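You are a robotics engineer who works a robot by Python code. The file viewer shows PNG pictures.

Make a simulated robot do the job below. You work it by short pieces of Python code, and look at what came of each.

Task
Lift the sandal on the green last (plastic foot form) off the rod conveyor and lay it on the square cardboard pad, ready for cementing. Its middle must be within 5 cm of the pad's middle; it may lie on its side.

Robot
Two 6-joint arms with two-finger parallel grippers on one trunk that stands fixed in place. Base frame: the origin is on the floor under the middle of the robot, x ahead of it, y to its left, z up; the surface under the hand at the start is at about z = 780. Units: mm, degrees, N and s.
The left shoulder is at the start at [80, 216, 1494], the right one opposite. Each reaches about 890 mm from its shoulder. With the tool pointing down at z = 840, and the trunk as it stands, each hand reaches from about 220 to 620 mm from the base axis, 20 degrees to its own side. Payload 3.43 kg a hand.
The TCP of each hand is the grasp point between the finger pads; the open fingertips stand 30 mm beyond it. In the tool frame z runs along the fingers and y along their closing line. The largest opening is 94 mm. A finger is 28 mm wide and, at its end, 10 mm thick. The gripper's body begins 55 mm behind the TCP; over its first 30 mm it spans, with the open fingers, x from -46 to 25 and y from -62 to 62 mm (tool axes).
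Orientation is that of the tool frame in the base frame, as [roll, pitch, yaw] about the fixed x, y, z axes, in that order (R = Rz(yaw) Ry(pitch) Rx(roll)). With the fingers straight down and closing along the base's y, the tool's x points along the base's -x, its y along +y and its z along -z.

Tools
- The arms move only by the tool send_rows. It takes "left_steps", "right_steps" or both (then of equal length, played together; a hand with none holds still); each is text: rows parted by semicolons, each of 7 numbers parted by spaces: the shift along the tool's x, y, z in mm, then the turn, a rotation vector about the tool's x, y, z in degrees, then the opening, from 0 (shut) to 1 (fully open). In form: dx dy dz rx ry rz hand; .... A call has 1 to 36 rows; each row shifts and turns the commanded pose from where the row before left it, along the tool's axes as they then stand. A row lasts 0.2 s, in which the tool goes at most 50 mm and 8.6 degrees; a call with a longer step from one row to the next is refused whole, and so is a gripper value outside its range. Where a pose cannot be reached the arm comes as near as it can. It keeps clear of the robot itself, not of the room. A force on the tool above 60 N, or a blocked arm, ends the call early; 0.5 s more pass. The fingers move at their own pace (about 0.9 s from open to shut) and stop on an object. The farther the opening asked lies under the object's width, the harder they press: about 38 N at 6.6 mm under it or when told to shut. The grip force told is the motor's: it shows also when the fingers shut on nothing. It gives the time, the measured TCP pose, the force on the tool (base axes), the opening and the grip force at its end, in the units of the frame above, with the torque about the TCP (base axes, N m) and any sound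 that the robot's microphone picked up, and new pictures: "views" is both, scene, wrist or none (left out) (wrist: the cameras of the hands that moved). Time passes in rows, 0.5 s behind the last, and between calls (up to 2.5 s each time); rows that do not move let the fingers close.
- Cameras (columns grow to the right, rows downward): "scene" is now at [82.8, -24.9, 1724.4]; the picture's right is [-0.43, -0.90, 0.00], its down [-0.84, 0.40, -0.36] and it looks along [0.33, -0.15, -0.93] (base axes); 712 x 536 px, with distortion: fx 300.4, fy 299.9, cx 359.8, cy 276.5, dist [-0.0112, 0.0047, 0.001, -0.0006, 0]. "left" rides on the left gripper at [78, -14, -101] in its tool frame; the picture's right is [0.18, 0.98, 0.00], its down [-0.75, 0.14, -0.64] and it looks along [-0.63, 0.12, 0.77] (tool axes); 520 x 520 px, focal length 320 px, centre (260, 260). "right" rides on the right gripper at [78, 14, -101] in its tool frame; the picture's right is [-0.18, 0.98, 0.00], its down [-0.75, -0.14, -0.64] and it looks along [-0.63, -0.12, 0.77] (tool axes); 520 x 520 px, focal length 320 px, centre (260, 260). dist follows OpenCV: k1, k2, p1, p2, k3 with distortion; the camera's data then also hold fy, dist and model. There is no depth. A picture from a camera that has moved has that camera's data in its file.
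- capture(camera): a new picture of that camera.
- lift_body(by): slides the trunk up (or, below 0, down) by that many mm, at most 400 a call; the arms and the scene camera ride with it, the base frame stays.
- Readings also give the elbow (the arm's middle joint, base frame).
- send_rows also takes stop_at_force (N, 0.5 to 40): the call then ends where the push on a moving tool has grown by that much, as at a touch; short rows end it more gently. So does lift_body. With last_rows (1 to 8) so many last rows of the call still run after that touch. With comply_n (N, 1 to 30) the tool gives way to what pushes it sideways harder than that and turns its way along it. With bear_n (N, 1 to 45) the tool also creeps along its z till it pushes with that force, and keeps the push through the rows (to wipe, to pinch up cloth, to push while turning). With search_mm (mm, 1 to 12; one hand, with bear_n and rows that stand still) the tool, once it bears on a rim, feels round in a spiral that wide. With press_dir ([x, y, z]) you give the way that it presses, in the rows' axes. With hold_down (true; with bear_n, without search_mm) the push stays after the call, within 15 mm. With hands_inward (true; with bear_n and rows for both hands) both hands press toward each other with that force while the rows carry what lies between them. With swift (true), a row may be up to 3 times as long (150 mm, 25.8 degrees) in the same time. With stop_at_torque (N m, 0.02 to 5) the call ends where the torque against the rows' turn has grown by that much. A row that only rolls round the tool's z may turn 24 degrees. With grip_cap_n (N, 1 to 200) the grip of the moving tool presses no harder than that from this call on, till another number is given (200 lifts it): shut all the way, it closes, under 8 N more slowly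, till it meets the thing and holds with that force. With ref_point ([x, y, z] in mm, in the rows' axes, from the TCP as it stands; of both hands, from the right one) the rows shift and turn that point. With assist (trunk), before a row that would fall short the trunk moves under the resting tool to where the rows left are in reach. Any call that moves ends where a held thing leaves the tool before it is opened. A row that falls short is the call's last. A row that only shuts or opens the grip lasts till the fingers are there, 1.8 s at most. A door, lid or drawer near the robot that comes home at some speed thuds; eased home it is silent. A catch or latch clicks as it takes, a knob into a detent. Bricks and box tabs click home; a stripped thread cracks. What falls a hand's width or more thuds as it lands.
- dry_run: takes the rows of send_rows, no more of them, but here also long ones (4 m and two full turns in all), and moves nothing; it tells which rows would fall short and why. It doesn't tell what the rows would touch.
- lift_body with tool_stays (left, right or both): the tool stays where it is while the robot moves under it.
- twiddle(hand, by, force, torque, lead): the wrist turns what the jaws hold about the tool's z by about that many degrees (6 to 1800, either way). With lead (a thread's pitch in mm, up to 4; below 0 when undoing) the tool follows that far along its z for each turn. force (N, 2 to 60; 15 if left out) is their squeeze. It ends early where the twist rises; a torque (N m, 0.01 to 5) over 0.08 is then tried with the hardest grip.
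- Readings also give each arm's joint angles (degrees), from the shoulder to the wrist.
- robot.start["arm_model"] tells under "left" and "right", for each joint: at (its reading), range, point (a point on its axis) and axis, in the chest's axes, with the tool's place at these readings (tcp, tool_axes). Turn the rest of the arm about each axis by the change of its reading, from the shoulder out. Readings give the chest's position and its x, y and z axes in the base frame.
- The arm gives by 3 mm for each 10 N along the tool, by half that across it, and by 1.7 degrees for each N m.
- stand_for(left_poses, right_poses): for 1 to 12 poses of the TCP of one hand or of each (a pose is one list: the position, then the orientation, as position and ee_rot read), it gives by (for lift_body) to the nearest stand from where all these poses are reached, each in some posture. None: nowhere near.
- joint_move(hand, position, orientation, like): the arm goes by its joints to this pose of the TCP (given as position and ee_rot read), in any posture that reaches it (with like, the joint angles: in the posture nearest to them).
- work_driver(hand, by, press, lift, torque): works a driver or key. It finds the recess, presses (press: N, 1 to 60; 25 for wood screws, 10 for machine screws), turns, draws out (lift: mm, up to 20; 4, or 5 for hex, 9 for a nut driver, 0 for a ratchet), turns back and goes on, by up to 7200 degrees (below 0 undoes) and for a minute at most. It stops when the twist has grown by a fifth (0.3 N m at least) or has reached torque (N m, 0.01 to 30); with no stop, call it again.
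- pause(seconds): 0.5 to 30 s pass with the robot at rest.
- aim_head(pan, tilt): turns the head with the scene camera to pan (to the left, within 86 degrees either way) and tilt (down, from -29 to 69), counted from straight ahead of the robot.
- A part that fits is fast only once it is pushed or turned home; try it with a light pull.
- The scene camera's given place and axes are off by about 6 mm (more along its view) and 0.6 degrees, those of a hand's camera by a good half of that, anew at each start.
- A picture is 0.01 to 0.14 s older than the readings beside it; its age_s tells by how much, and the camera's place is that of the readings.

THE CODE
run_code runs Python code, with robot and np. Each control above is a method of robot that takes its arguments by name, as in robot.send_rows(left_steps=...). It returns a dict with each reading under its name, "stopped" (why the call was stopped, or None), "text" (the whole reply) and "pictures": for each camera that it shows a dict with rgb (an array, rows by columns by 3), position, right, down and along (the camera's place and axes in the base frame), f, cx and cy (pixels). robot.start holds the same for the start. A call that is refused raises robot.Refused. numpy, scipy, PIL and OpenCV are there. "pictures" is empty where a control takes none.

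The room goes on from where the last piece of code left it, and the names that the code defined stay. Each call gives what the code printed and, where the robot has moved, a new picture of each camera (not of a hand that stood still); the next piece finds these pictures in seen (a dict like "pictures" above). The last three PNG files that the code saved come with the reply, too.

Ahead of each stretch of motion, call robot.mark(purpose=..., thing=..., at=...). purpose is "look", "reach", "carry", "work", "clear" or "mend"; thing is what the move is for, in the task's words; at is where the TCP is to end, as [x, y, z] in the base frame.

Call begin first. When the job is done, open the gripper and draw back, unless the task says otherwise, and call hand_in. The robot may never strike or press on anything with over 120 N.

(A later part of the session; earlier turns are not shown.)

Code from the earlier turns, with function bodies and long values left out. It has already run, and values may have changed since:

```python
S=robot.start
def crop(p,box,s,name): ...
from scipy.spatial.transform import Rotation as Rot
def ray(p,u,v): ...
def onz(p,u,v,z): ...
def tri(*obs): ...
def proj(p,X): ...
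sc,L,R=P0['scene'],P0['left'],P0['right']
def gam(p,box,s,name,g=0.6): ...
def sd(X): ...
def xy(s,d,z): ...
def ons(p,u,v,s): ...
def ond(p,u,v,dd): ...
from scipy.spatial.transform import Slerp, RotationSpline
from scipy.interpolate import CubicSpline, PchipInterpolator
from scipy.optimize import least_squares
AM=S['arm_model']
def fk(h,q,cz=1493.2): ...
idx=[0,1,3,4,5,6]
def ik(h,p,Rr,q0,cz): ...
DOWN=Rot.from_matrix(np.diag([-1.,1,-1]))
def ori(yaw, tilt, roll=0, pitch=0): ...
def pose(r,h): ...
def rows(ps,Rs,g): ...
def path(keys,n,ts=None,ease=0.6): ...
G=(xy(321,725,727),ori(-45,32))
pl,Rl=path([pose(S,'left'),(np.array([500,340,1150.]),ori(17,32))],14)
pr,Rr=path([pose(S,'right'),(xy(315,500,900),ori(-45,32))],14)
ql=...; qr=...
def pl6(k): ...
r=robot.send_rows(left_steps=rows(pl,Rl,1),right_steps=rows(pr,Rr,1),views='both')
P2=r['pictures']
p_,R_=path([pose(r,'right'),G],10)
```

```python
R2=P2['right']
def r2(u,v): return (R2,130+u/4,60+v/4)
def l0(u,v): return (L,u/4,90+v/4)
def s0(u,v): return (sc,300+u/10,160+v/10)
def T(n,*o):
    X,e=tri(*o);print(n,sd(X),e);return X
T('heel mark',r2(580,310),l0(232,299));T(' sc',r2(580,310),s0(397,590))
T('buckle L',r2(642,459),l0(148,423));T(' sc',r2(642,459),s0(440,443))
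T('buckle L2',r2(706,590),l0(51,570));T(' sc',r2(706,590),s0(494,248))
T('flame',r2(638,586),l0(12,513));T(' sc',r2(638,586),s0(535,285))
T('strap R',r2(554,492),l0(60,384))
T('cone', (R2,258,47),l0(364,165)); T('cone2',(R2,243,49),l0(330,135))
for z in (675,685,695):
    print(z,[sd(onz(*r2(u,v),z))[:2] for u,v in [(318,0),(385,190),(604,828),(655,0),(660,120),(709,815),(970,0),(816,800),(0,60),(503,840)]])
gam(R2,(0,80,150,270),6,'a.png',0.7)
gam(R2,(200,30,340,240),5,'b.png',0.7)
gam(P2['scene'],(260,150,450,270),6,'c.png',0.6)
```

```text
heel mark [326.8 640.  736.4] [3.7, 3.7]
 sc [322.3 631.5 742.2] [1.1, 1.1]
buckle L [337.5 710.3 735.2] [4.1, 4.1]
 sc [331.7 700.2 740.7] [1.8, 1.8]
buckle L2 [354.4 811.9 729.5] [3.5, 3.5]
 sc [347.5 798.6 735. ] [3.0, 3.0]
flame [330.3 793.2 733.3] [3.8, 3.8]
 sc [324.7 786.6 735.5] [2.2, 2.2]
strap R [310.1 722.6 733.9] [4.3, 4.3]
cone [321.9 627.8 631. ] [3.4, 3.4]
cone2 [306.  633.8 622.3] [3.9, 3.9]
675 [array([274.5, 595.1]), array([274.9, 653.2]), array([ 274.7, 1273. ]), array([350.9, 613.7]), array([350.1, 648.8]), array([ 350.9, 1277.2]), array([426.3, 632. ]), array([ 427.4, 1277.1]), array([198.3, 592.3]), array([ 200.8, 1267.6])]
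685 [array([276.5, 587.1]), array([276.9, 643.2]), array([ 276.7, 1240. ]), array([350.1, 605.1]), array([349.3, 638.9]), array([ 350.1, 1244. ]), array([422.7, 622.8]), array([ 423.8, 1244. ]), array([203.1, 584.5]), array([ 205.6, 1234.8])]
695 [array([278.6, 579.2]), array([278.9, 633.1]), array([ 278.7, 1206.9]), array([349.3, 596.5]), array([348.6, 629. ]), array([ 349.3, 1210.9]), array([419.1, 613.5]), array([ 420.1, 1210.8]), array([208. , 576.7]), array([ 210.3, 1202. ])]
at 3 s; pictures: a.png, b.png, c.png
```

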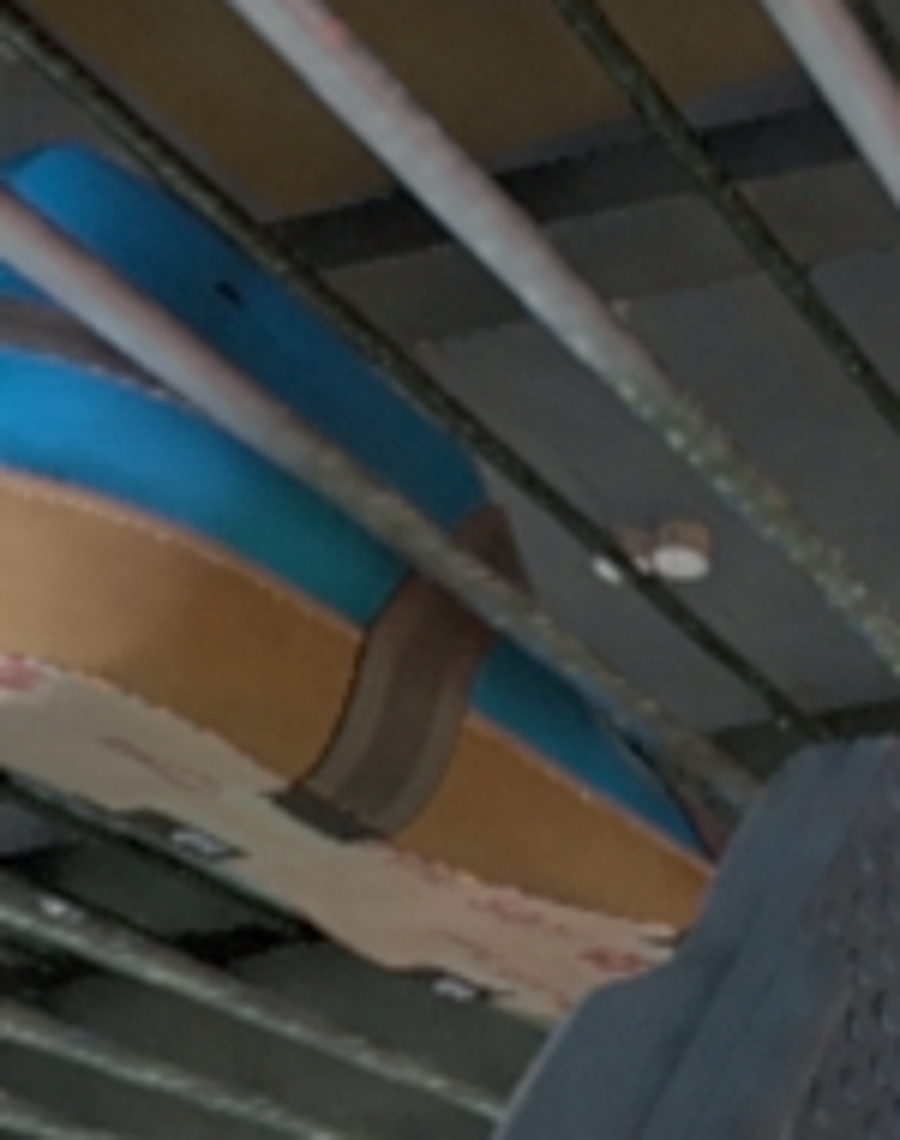

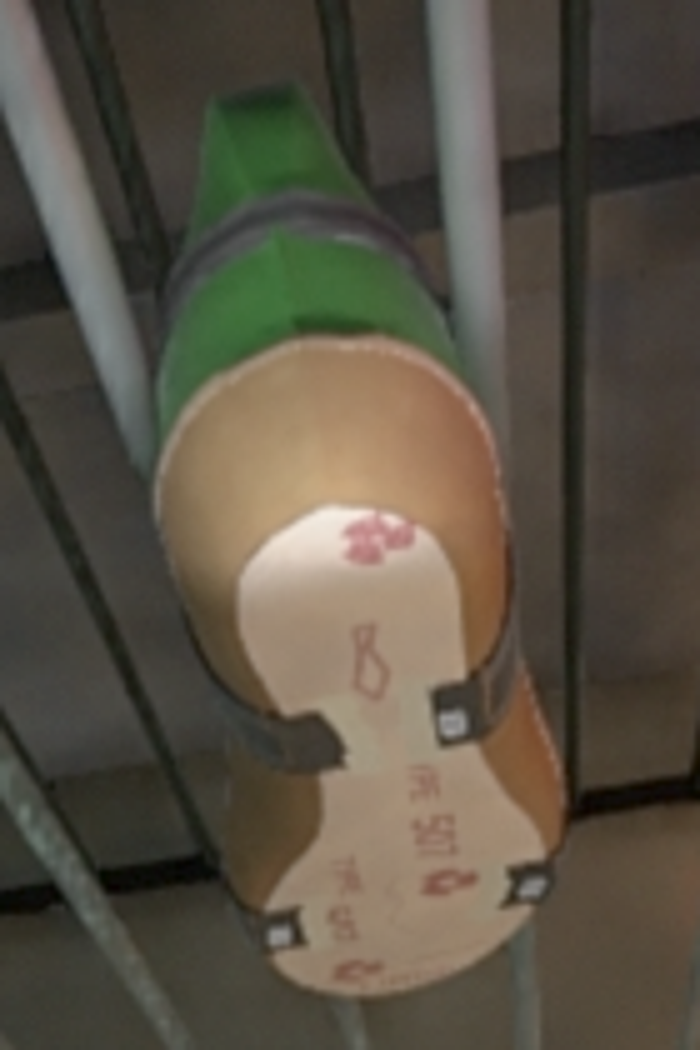

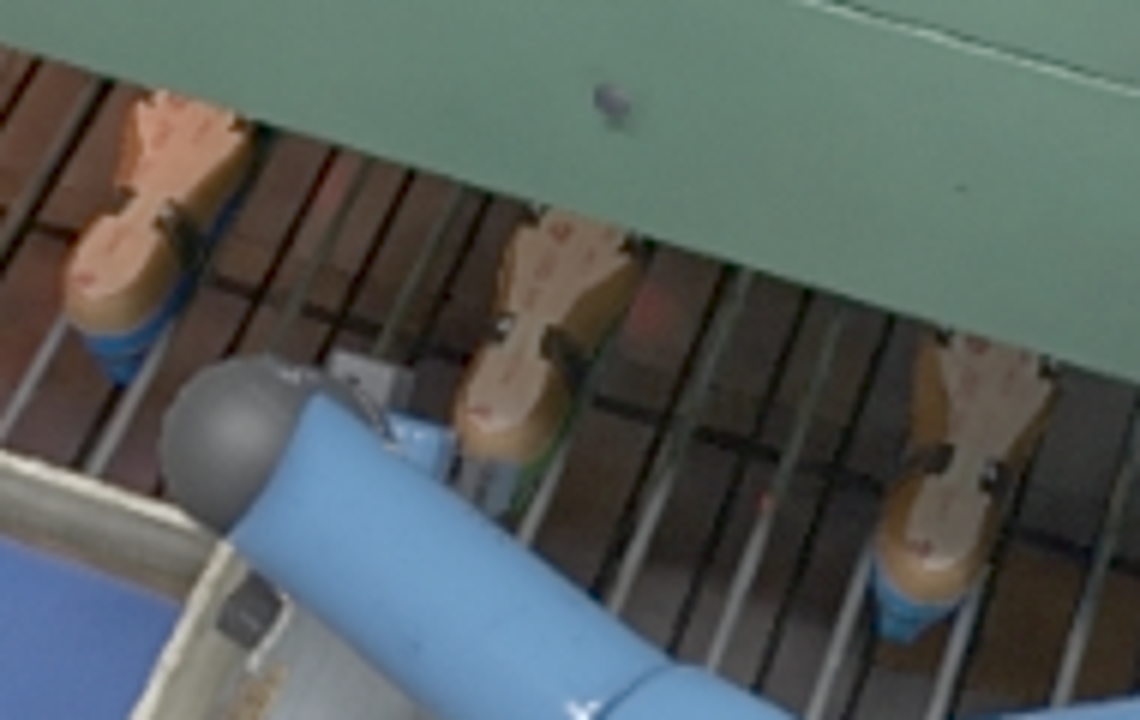

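```python
q,e=ik('right',*pose(r,'right'),r['right_joint angles'],1193);print(q,e,sd(fk('right',q,1193)[2][3]))
robot.mark(purpose='reach',thing='sandal on the green last',at=[float(v) for v in r['right_position']])
r=robot.lift_body(by=-300,tool_stays='right');print(r['text'])
p_,R_=path([pose(r,'right'),(xy(315,735,725),ori(-45,32))],10)
print(robot.dry_run(right_steps=rows(p_,R_,1))['text'])
```

```text
[ -21.    25.9    0.   107.3  -32.4 -115.    47.3] 0.5111984499751482 [ 80.  287.2 883.4]
time: 8.2
left_position: [500.5, 340.4, 850.2]
left_ee_rot: [179.8, 32.0, -163.1]
left_ft_force: [0.4, -0.8, 0.0]
left_moment: [0.04, -0.02, -0.02]
left_grip_width: 93.9
left_grip_force: 0.0
left_joint angles: [16.2, 5.4, 0.0, 127.3, -0.5, -100.7, 0.4]
left_elbow: [146.0, 235.3, 839.2]
right_position: [577.7, -131.7, 900.2]
right_ee_rot: [180.0, 32.0, 135.0]
right_ft_force: [0.7, -0.6, -0.1]
right_moment: [-0.02, 0.01, -0.03]
right_grip_width: 94.2
right_grip_force: 0.1
right_joint angles: [-20.9, 26.1, 0.0, 107.1, -32.2, -115.0, 47.4]
right_elbow: [260.0, -146.2, 883.3]
trunk travel left (down, up): [-525.0, 315.0]
chest position: [0.8, 0.2, 1194.4]
chest axes: [[1.0, 0.0, -0.0003], [0.0, 1.0, -0.0001], [0.0003, 0.0001, 1.0]]
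head pan, tilt: [-25.2, 68.7]
every row is in reach
at 8 s; pictures: scene, left
```

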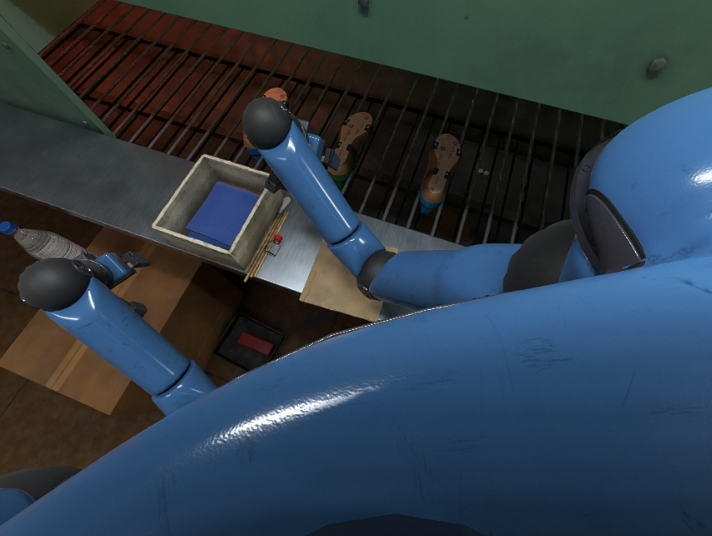

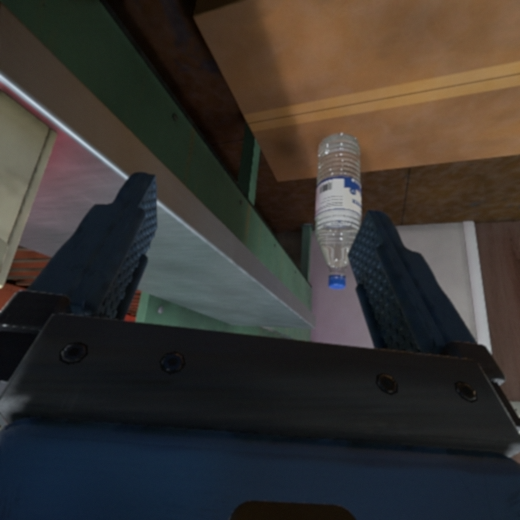

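```python
P3=dict(seen);S3=P3['scene']
T('bolt',(sc,362,167),(S3,363,3));T('bolt2',(sc,522,214),(S3,658,65))
for dd in (490,503,515): print(dd,ond(sc,300,169.3,dd),ond(sc,400,199,dd),ond(S3,300,44,dd),ond(S3,600,118,dd))
T('box c',(sc,299,238.5),(S3,283,179));T('box c2',(sc,248,222),(S3,204,154));T('box c3',(sc,215,277),(S3,152,226))
print('toe',sd(onz(S3,365,112,728)),sd(onz(*r2(575,678),728)))
gam(S3,(290,90,480,230),6,'a.png',0.6)
gam(S3,(130,140,420,330),4,'b.png',0.7)
```

```text
bolt [ 193.8  514.9 1196.8] [0.4, 0.4]
bolt2 [-156.1  508.9 1201.5] [0.4, 0.4]
490 [ 338.7  490.  1160.2] [  93.6  490.  1159.3] [ 281.5  490.  1144.5] [-138.1  490.  1142.3]
503 [ 348.1  503.  1142.4] [  95.2  503.  1141.5] [ 289.   503.  1135.8] [-143.8  503.  1133.5]
515 [ 356.7  515.  1126.1] [  96.7  515.  1125.1] [ 296.   515.  1127.6] [-149.   515.  1125.3]
box c [394.6 473.1 819.8] [8.5, 8.5]
box c2 [560.6 443.7 876.3] [0.3, 0.3]
box c3 [568.3 238.1 871.3] [0.3, 0.3]
toe [307.1 866.4 728. ] [294.6 876.7 728. ]
at 8 s; pictures: a.png, b.png
```

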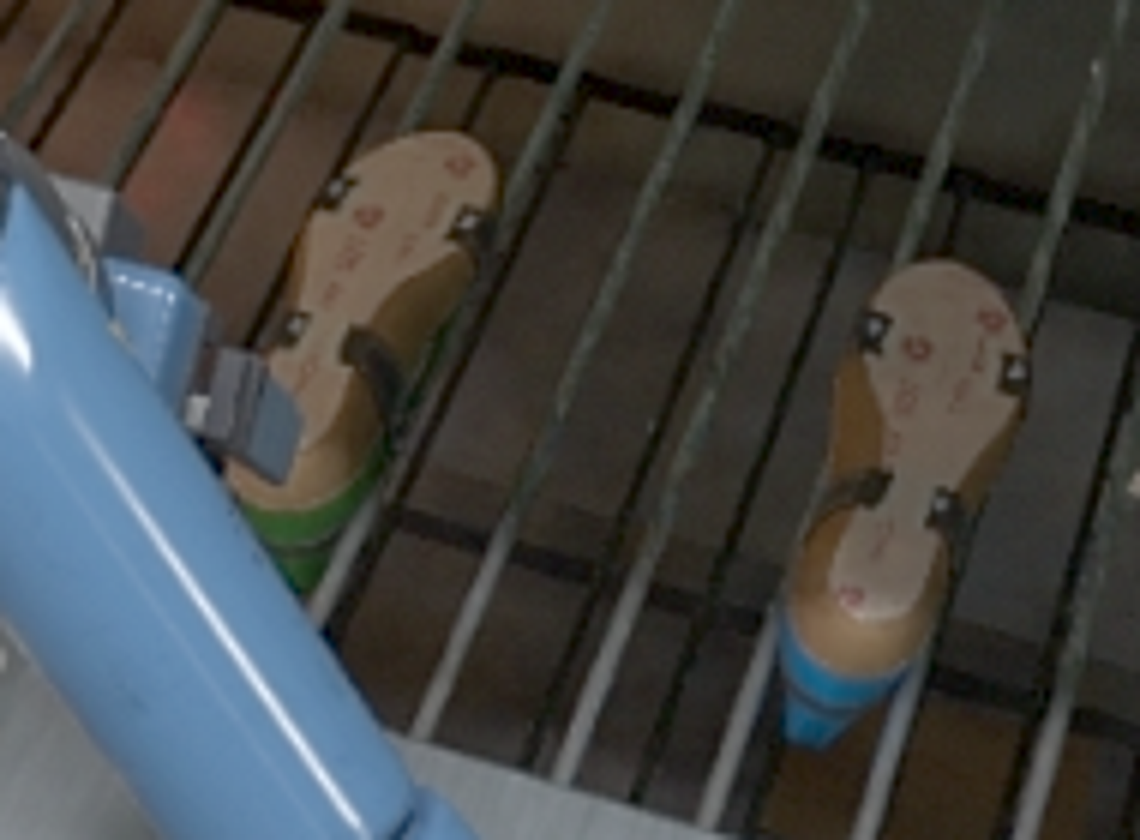

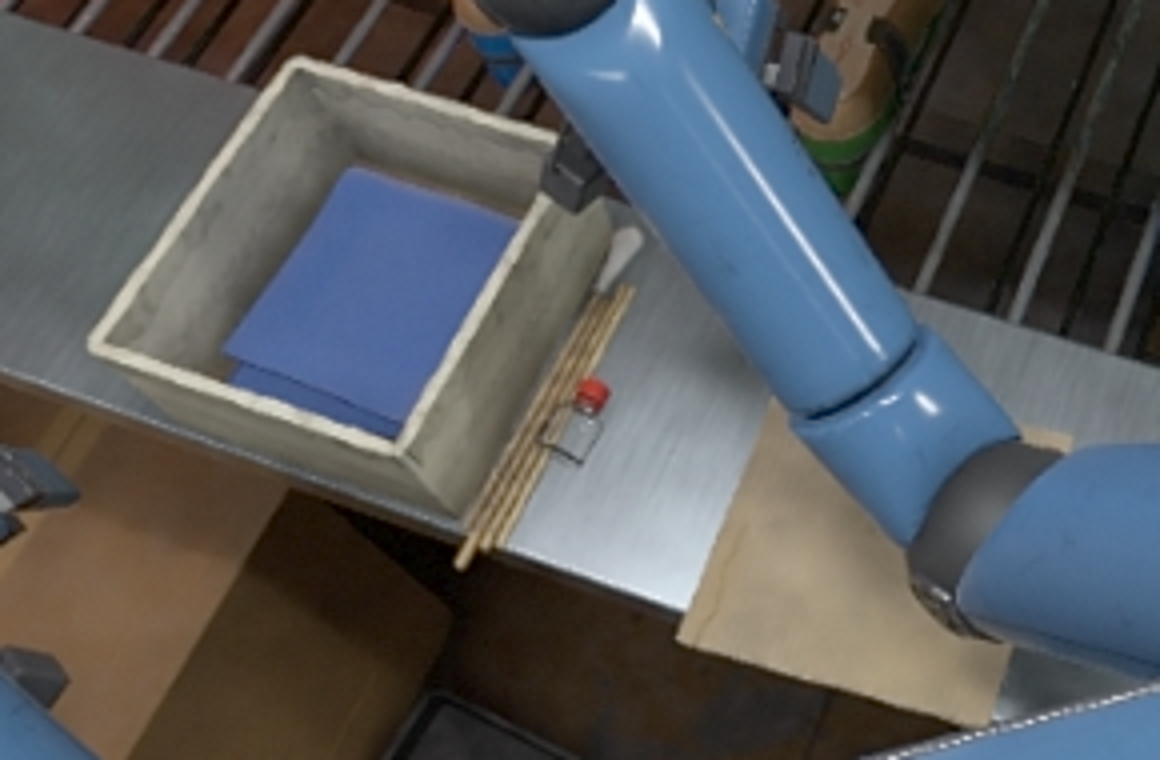

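```python
Rg=ori(-45,32)
p_,R_=path([pose(r,'right'),(xy(315,610,860),Rg),(xy(315,688,792),Rg)],9)
robot.mark(purpose='reach',thing='sandal on the green last',at=[float(v) for v in p_[-1]])
r=robot.send_rows(right_steps=rows(p_,R_,1),views='both');print(r['text']);P4=r['pictures'];R4=P4['right']
gam(R4,(100,0,440,340),3,'a.png',0.7)
gam(P4['scene'],(270,80,430,230),6,'b.png',0.6)
```

```text
time: 10.4
left_position: [500.4, 340.4, 849.8]
left_ee_rot: [179.8, 32.0, -163.1]
left_ft_force: [-0.3, 0.7, 0.3]
left_moment: [0.0, 0.01, 0.01]
left_grip_width: 93.9
left_grip_force: 0.1
left_joint angles: [16.2, 5.4, 0.0, 127.2, -0.5, -100.6, 0.4]
left_elbow: [146.0, 235.3, 839.2]
right_position: [707.5, -264.3, 791.1]
right_ee_rot: [-179.9, 32.0, 135.0]
right_ft_force: [-0.3, 0.1, 0.0]
right_moment: [0.01, -0.05, 0.01]
right_grip_width: 94.2
right_grip_force: 0.0
right_joint angles: [-2.9, 34.5, 0.0, 71.0, -23.3, -83.4, 46.0]
right_elbow: [315.2, -204.2, 916.0]
right joints allow a turn about the tool's z of: [120.0, -210.0]
trunk travel left (down, up): [-525.0, 315.0]
chest position: [0.7, 0.2, 1194.5]
chest axes: [[1.0, 0.0, -0.0002], [0.0, 1.0, -0.0001], [0.0002, 0.0001, 1.0]]
head pan, tilt: [-25.2, 68.7]
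at 10 s; pictures: scene, right, a.png, b.png
```

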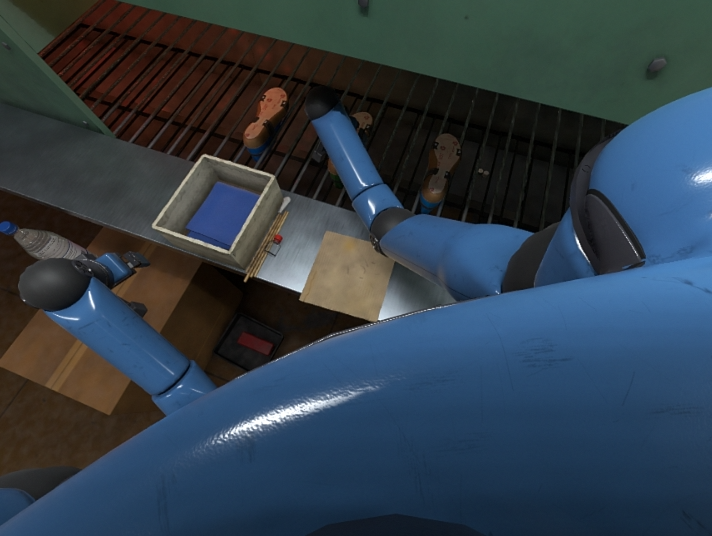

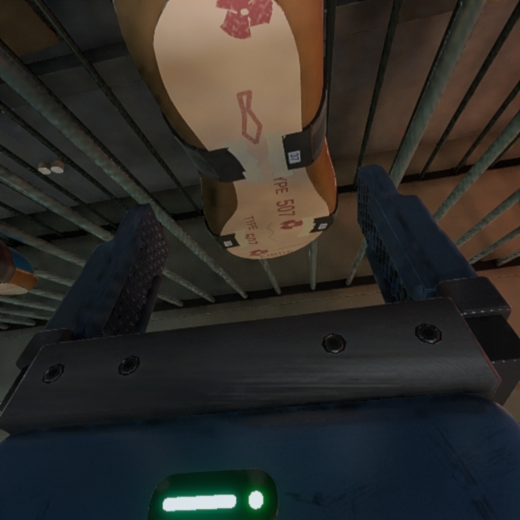

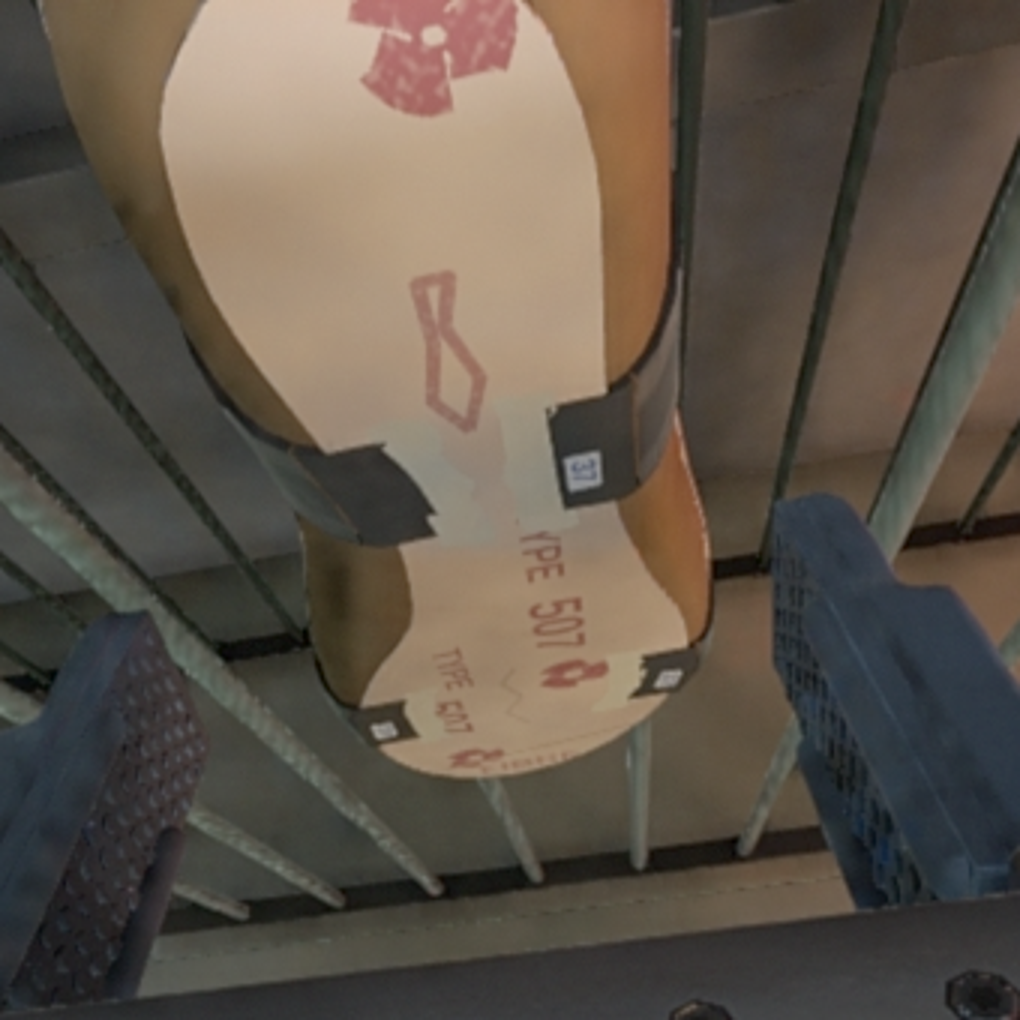

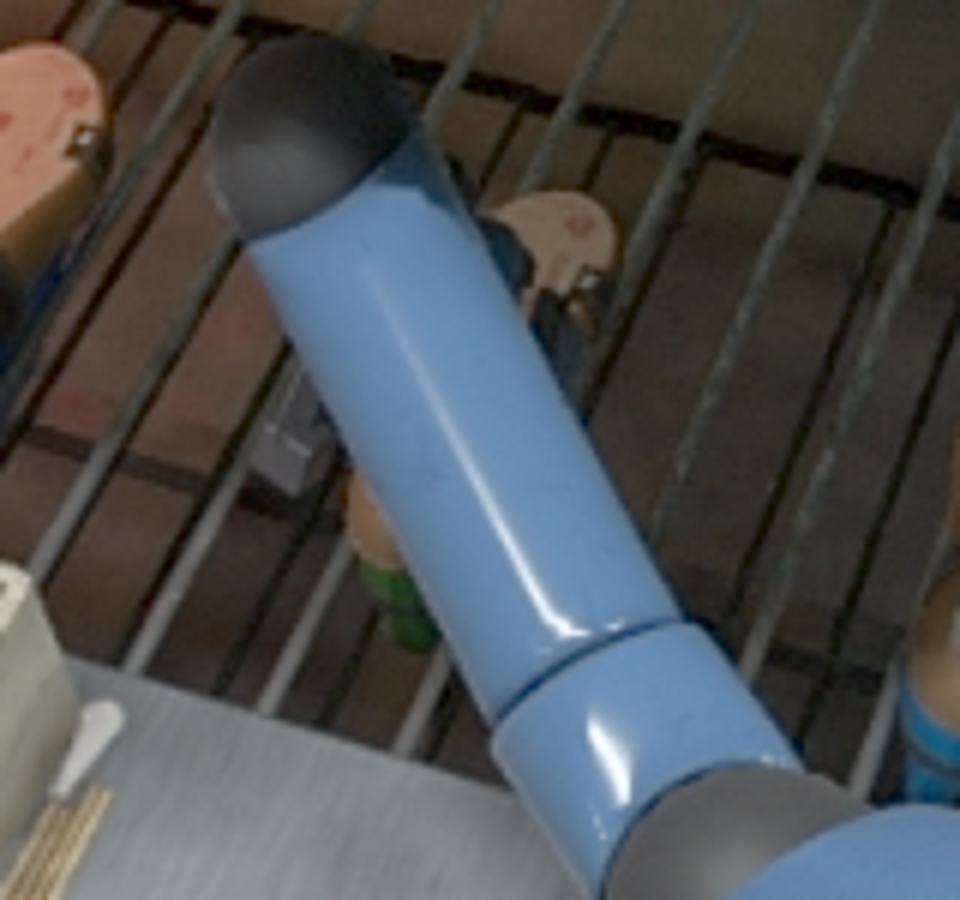

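```python
S4=P4['scene']
def r4(u,v): return (R4,100+u/3,v/3)
def s3(u,v): return (S3,290+u/6,90+v/6)
cam={id(sc):0,id(S3):0,id(S4):0,id(L):1,id(R):2,id(R2):2,id(R4):2}
obs={
'heel':[r2(583,308),l0(232,299),s0(397,590),r4(434,37)],
'bL':[r2(642,459),l0(148,423),s0(440,443),r4(583,471),s3(296,325)],
'bL2':[r2(706,590),l0(51,570),r4(668,681),s3(338,190)],
'bR2':[r2(505,628),r4(384,732),s3(471,221)],
'flame':[r2(638,586),l0(12,513),s0(535,285),r4(574,675),s3(369,216)],
'flame2':[r2(565,658),r4(476,760),s3(460,165)],
'strapR':[r2(554,492),l0(60,384),r4(436,538)],
'fish':[r2(581,440),r4(468,431),l0(133,366)],
'e1':[r2(604,830),r4(537,882)],'e2':[r2(709,819),r4(639,868)],'e3':[r2(816,804),r4(743,855)],'e0':[r2(504,843),r4(438,894)],'e-1':[r2(405,858),r4(340,906)],
'padb':[(sc,250+549/4,140+598/4),(R,287.5,151)],
'boxc':[(L,171,163),(sc,250+197/4,140+394/4),(S4,276,176)],
}
rodobs={0:[(R,624/2,478/2),(R,466/2,640/2),s0(585,1010),l0(200,44-360),r2(0,60),r2(503,840),r4(0,468),r4(300,762)],
1:[(R,694/2,517/2),(R,590/2,610/2),s0(408,950),s0(525,670),(L,203/2,140/2),r2(318,0),r2(604,828),r4(537,882)],
2:[(R,745/2,560/2),s0(238,895),s0(350,645),(L,287/2,237/2),r2(655,0),r2(709,815),r4(639,868)],
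3:[s0(66,838),r2(970,0),r2(816,800),r4(885,545),r4(1000,280)]}
def adj(p,c):
    k=cam[id(p)];B=np.array([p['right'],p['down'],p['along']],float).T
    B2=B@Rot.from_rotvec(c[k,3:],degrees=True).as_matrix()
    q={a:b for a,b in p.items() if a!='rgb'}
    q.update(position=np.array(p['position'])+B@c[k,:3],right=B2[:,0],down=B2[:,1],along=B2[:,2]);return q
names=list(obs);X0=np.array([tri(*obs[n])[0] for n in names])
sig=np.array([[4,4,6,.4,.4,.4],[2.2,2.2,3.5,.22,.22,.22],[2.2,2.2,3.5,.22,.22,.22]])
def f(x):
    c=x[:18].reshape(3,6);s0_,sp,zr,sl=x[18:22];X=x[22:].reshape(-1,3);e=list((c/sig).ravel())
    for n,Xi in zip(names,X):
        for p,u,v in obs[n]: e+=list((proj(adj(p,c),Xi)[0]-[u,v])/0.7)
    for k,o in rodobs.items():
        for p,u,v in o:
            a=adj(p,c);A,B=proj(a,[xy(s0_+k*sp,730,zr),xy(s0_+k*sp+sl*100,830,zr)]);t=(B-A)/np.linalg.norm(B-A)
            e.append(((u-A[0])*t[1]-(v-A[1])*t[0])/1.0)
    return np.array(e)
sol=least_squares(f,np.r_[np.zeros(18),207,71,692,0,X0.ravel()],loss='soft_l1')
C=sol.x[:18].reshape(3,6);print(np.round(C,2).tolist(),sol.x[18:22].round(3).tolist(),np.sqrt(np.mean(sol.fun**2)))
for n,Xi in zip(names,sol.x[22:].reshape(-1,3)):print(n,sd(Xi))
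A4=adj(R4,C);A2=adj(R2,C)
for z in (705,715):
    print(z,'right side',[sd(onz(A4,100+u/3,v/3,z))[:2] for u,v in [(42,0),(120,225),(185,335),(230,420),(298,520),(305,600),(315,660)]])
    print(z,'left side',[sd(onz(A4,100+u/3,v/3,z))[:2] for u,v in [(671,0),(672,200),(683,280),(680,405),(700,500),(712,570),(712,630)]])
pp,RR=pose(r,'right');print('tips',proj(A4,[pp+RR.apply([x,y,30]) for y in (-47,47) for x in (-6,6)])*3-[300,0])
gam(S4,(280,210,420,330),7,'a.png',0.9)
```

```text
[[-3.94, 1.56, -1.05, 0.11, -0.11, -0.3], [-1.78, -2.87, -0.61, 0.21, -0.15, 0.22], [3.09, 0.25, -1.15, -0.29, -0.22, -0.02]] [208.736, 70.813, 695.108, -0.004] 0.4741981208090037
heel [325.5 627.2 748.5]
bL [334.7 694.2 747.9]
bL2 [350.3 790.6 743.8]
bR2 [278.5 789.6 746.3]
flame [327.8 776.9 744.5]
flame2 [296.1 826.  744.4]
strapR [308.7 709.2 745.1]
fish [319.6 676.4 750.7]
e1 [ 278.5 1199.   703.5]
e2 [ 347.9 1236.1  695.1]
e3 [ 420.4 1240.6  694.2]
e0 [ 210.7 1199.4  702.8]
e-1 [ 139.4 1208.4  700.6]
padb [ 69.2 406.4 784.8]
boxc [387.9 446.3 864.5]
705 right side [array([277.4, 641.5]), array([270.5, 672.3]), array([270.1, 695.2]), array([268.7, 717.7]), array([269.9, 754. ]), array([259.1, 789.7]), array([249.9, 825.3])]
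705 left side [array([353.7, 659. ]), array([354.6, 689. ]), array([357. , 705.8]), array([357.6, 738.8]), array([363.6, 775.1]), array([368.7, 810.5]), array([371.2, 848.8])]
715 right side [array([281.4, 635.9]), array([275.1, 664.4]), array([274.7, 685.5]), array([273.5, 706.3]), array([274.5, 739.8]), array([264.6, 772.8]), array([256.1, 805.7])]
715 left side [array([352. , 652.1]), array([352.8, 679.8]), array([355. , 695.3]), array([355.5, 725.8]), array([361.1, 759.3]), array([365.8, 792. ]), array([368.1, 827.4])]
tips [[198.7 701.3]
 [170.6 640.9]
 [771.2 608.8]
 [771.4 538.5]]
at 10 s; pictures: a.png
```

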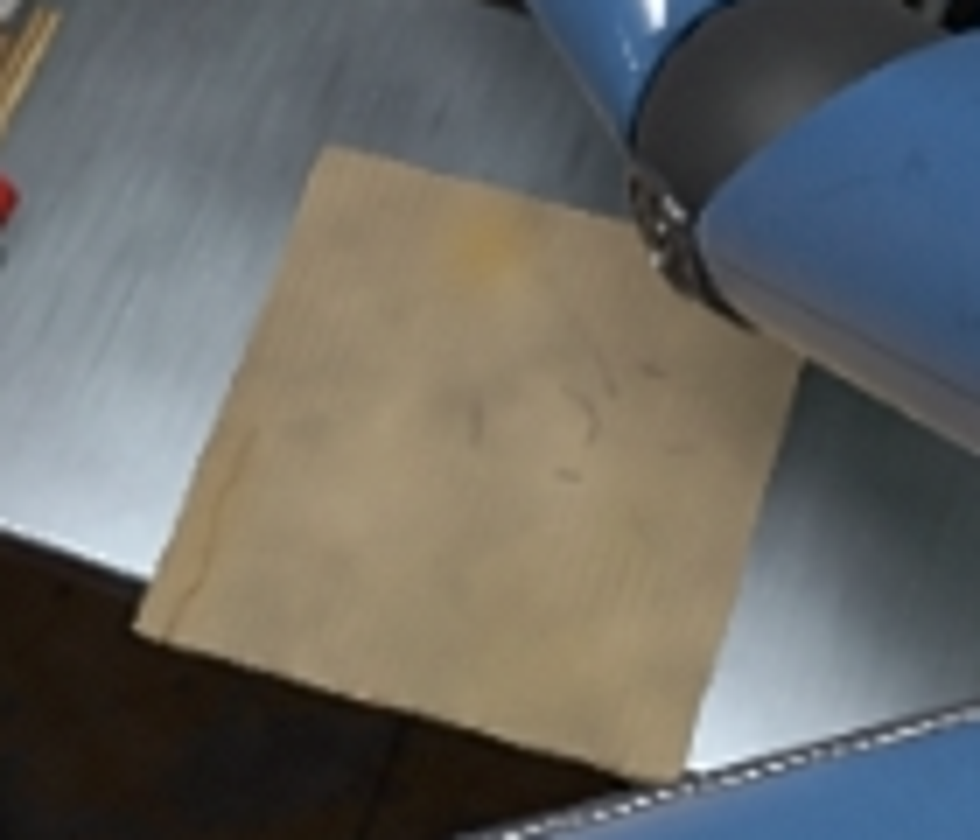

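```python
AS4=adj(S4,C)
pc=[sd(onz(AS4,280+u/7,210+v/7,783)) for u,v in [(324,144),(133,630),(683,790)]];print(pc)
PAD=(pc[0]+pc[2]+pc[1]+np.array([69.2,406.4,783]))/4;print('pad middle',PAD,xy(*PAD))
p_,R_=path([pose(r,'right'),(xy(315.5,699,734),Rg)],5)
robot.mark(purpose='reach',thing='sandal on the green last',at=[float(v) for v in p_[-1]])
r=robot.send_rows(right_steps=rows(p_,R_,1),stop_at_force=6,views='both');print(r['text']);P5=r['pictures'];R5=P5['right']
print(sd(r['right_position']))
gam(R5,(0,0,520,400),2,'a.png',0.7)
```

```text
[array([248.6, 394.4, 783. ]), array([238.1, 209.8, 783. ]), array([ 57.1, 221. , 783. ])]
pad middle [153.3 307.9 783. ] [ 326.1 -109.3  783. ]
time: 13.2
left_position: [500.4, 340.4, 849.7]
left_ee_rot: [179.8, 32.0, -163.1]
left_ft_force: [0.2, -0.1, -0.1]
left_moment: [-0.01, 0.0, 0.02]
left_grip_width: 93.9
left_grip_force: 0.1
left_joint angles: [16.2, 5.4, 0.0, 127.2, -0.5, -100.6, 0.4]
left_elbow: [146.0, 235.3, 839.2]
right_position: [718.7, -270.9, 734.5]
right_ee_rot: [-179.9, 32.0, 135.0]
right_ft_force: [-0.4, 0.3, -0.2]
right_moment: [0.01, 0.02, 0.02]
right_grip_width: 94.2
right_grip_force: 0.1
right_joint angles: [-2.2, 35.9, 0.0, 58.5, -24.0, -72.8, 50.0]
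right_elbow: [320.8, -207.2, 921.9]
right joints allow a turn about the tool's z of: [120.0, -220.0]
trunk travel left (down, up): [-525.0, 315.0]
chest position: [0.8, 0.1, 1194.5]
chest axes: [[1.0, 0.0, -0.0003], [0.0, 1.0, 0.0], [0.0003, 0.0, 1.0]]
head pan, tilt: [-25.2, 68.7]
[316.6 699.8 734.5]
at 13 s; pictures: scene, right, a.png
```

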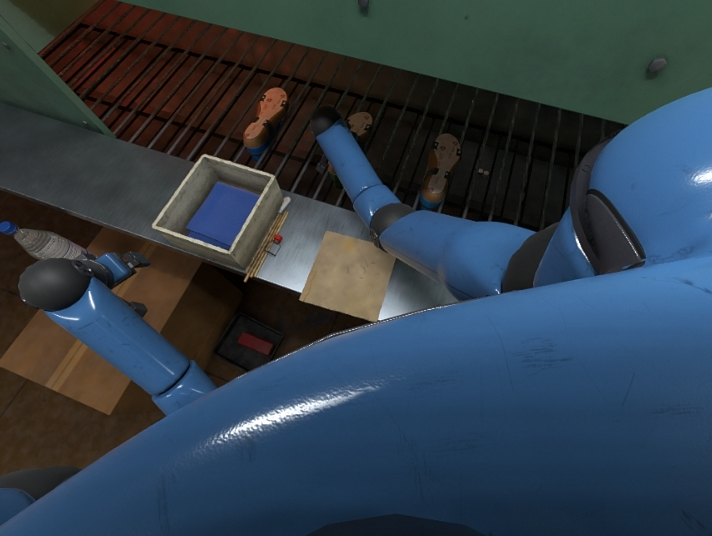

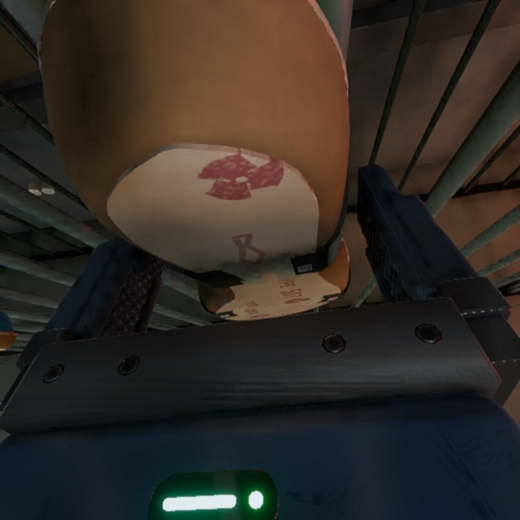

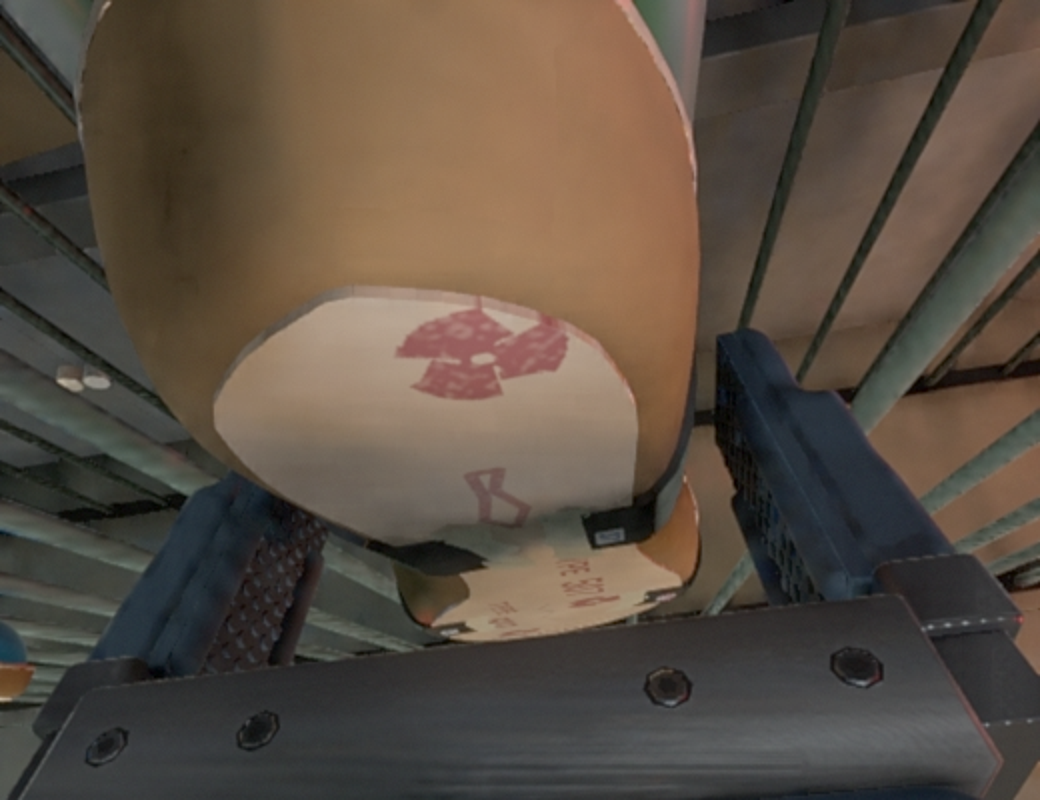

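```python
cam[id(R5)]=2;A5=adj(R5,C)
T('heel',(A5,241.5,179.5),(A4,100+434/3,37/3));T('bL',(A5,304.5,268),(A4,100+583/3,471/3))
robot.mark(purpose='reach',thing='sandal on the green last',at=[float(v) for v in r['right_position']])
r=robot.send_rows(right_steps='0 0 0 0 0 0 0',views='wrist');print(r['text']);rG=r
```

```text
heel [326.  627.3 748.5] [0.4, 0.4]
bL [335.1 696.5 746.2] [0.4, 0.4]
time: 14.4
left_position: [500.0, 339.0, 849.3]
left_ee_rot: [179.8, 31.8, -163.2]
left_ft_force: [0.2, -0.1, 0.0]
left_mean force: [-0.09, -0.14, -0.25]
left_moment: [-0.01, -0.03, 0.01]
left_grip_width: 93.9
left_grip_force: 0.1
left_joint angles: [16.2, 5.4, 0.0, 127.2, -0.5, -100.6, 0.4]
left_elbow: [146.0, 235.3, 839.2]
right_position: [718.0, -270.1, 734.8]
right_ee_rot: [179.9, 32.1, 135.0]
right_ft_force: [3.8, 1.7, 0.7]
right_mean force: [1.74, 0.38, 0.11]
right_moment: [-0.01, 0.05, 0.04]
right_grip_width: 74.6
right_grip_force: 37.7
right_joint angles: [-2.2, 35.8, 0.0, 58.6, -24.0, -72.8, 50.0]
right_elbow: [321.5, -207.5, 924.2]
right joints allow a turn about the tool's z of: [120.0, -220.0]
trunk travel left (down, up): [-525.0, 315.0]
chest position: [1.2, 0.3, 1194.5]
chest axes: [[1.0, 0.0002, -0.0006], [-0.0002, 1.0, -0.0002], [0.0006, 0.0002, 1.0]]
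head pan, tilt: [-25.2, 68.7]
at 14 s; pictures: scene, right
```

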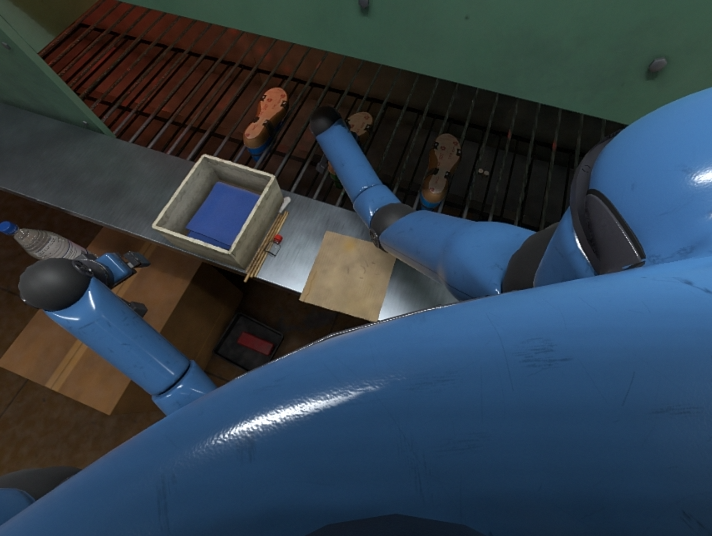

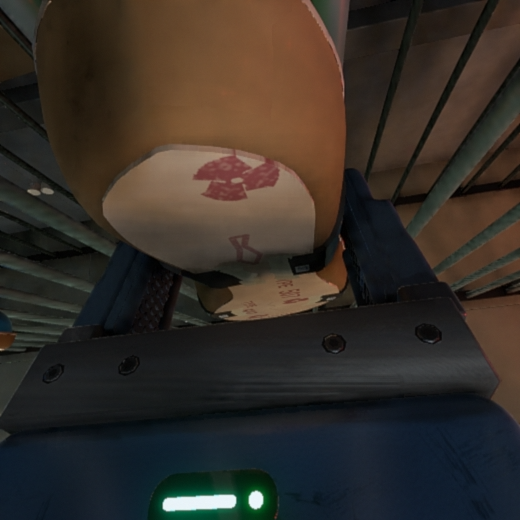

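```python
p0,Rq=pose(r,'right')
p_,R_=path([(p0,Rq),(p0+[0,0,100],Rq)],7,ease=0.9)
robot.mark(purpose='carry',thing='sandal on the green last',at=[float(v) for v in p_[-1]])
r=robot.send_rows(right_steps=rows(p_,R_,0),views='both');print(r['text']);P6=r['pictures']
print(sd(r['right_position']))
gam(P6['scene'],(270,50,430,200),6,'b.png',0.6)
```

```text
time: 16.9
left_position: [499.9, 338.6, 848.8]
left_ee_rot: [179.7, 31.9, -163.3]
left_ft_force: [-1.1, 0.2, -0.6]
left_moment: [-0.03, 0.01, -0.03]
left_grip_width: 93.9
left_grip_force: 0.1
left_joint angles: [16.2, 5.3, 0.0, 127.3, -0.5, -100.5, 0.4]
left_elbow: [145.4, 233.6, 836.9]
right_position: [718.2, -270.7, 835.8]
right_ee_rot: [179.9, 31.7, 135.0]
right_ft_force: [-0.3, 0.4, -5.7]
right_moment: [0.07, 0.09, -0.01]
right_grip_width: 74.2
right_grip_force: 36.6
right_joint angles: [-2.2, 37.8, 0.0, 73.4, -22.7, -88.4, 43.2]
right_elbow: [330.2, -204.0, 931.5]
right joints allow a turn about the tool's z of: [130.0, -210.0]
trunk travel left (down, up): [-525.0, 315.0]
chest position: [1.4, 0.7, 1193.5]
chest axes: [[1.0, 0.0, -0.0012], [0.0, 1.0, 0.0003], [0.0012, -0.0003, 1.0]]
head pan, tilt: [-25.2, 68.7]
[316.4 699.3 835.8]
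at 17 s; pictures: scene, right, b.png
```

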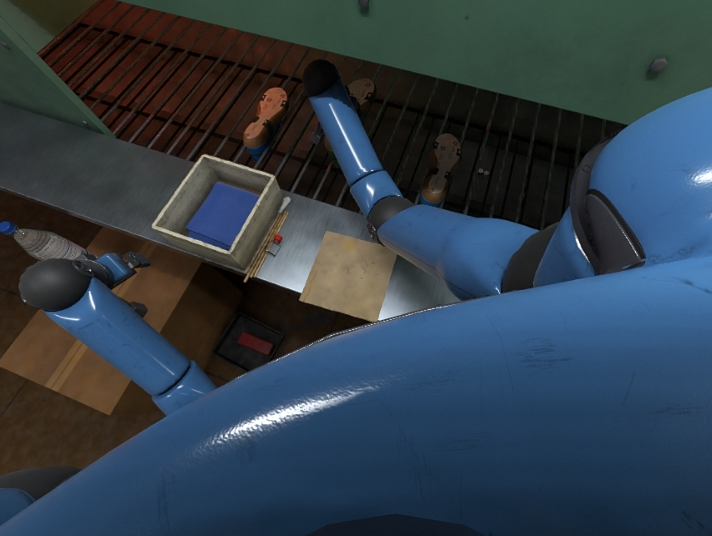

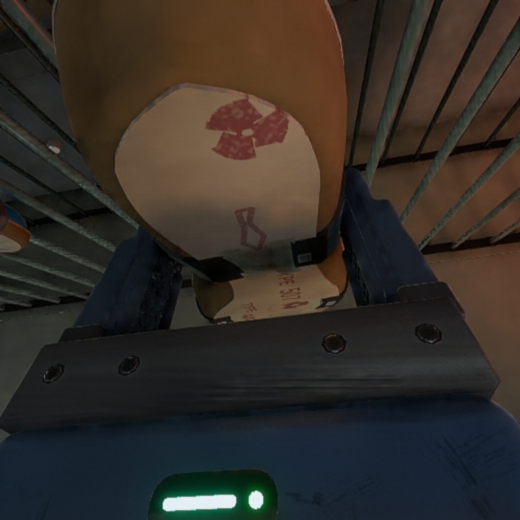

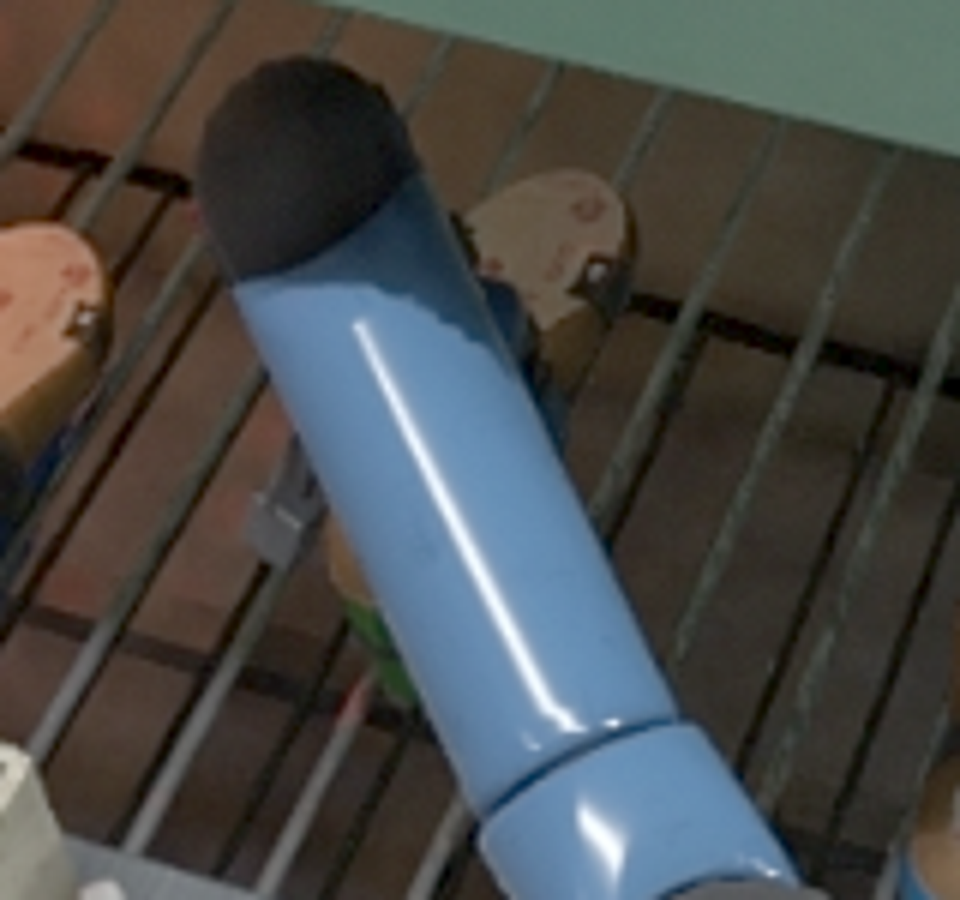

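```python
R6=P6['right'];S6=P6['scene'];cam[id(R6)]=2;cam[id(S6)]=0
gam(R6,(100,60,400,340),4,'a.png',0.7)
R6b=robot.capture(camera='right')['pictures']['right']
gam(R6b,(100,60,400,340),4,'b.png',0.7)
AL=adj(L,C);AR=adj(R,C);AS3=adj(S3,C);AS0=adj(sc,C)
T('cone L',(A2,200+297/5,30+80/5),(AL,364/4,90+168/4))
T('cone R',(A2,200+212/5,30+97/5),(AL,330/4,90+133/4))
T('heel rim',(A2,200+315/5,30+338/5),(AL,272/4,90+205/4))
T('cone sc',(A2,200+255/5,30+88/5),(AS4,270+408/6,80+648/6))
print([sd(onz(AS3,290+u/6,90+v/6,742)) for u,v in [(440,131),(400,137),(480,145),(497,185)]])
```

```text
cone L [321.2 617.7 645.5] [0.8, 0.8]
cone R [304.7 617.7 644.9] [0.1, 0.1]
heel rim [315.8 611.2 716.5] [3.8, 3.8]
cone sc [314.1 613.3 651.7] [0.6, 0.6]
[array([315.4, 848.5, 742. ]), array([333.5, 837.3, 742. ]), array([292.5, 846.2, 742. ]), array([275. , 822.6, 742. ])]
at 17 s; pictures: a.png, b.png
```

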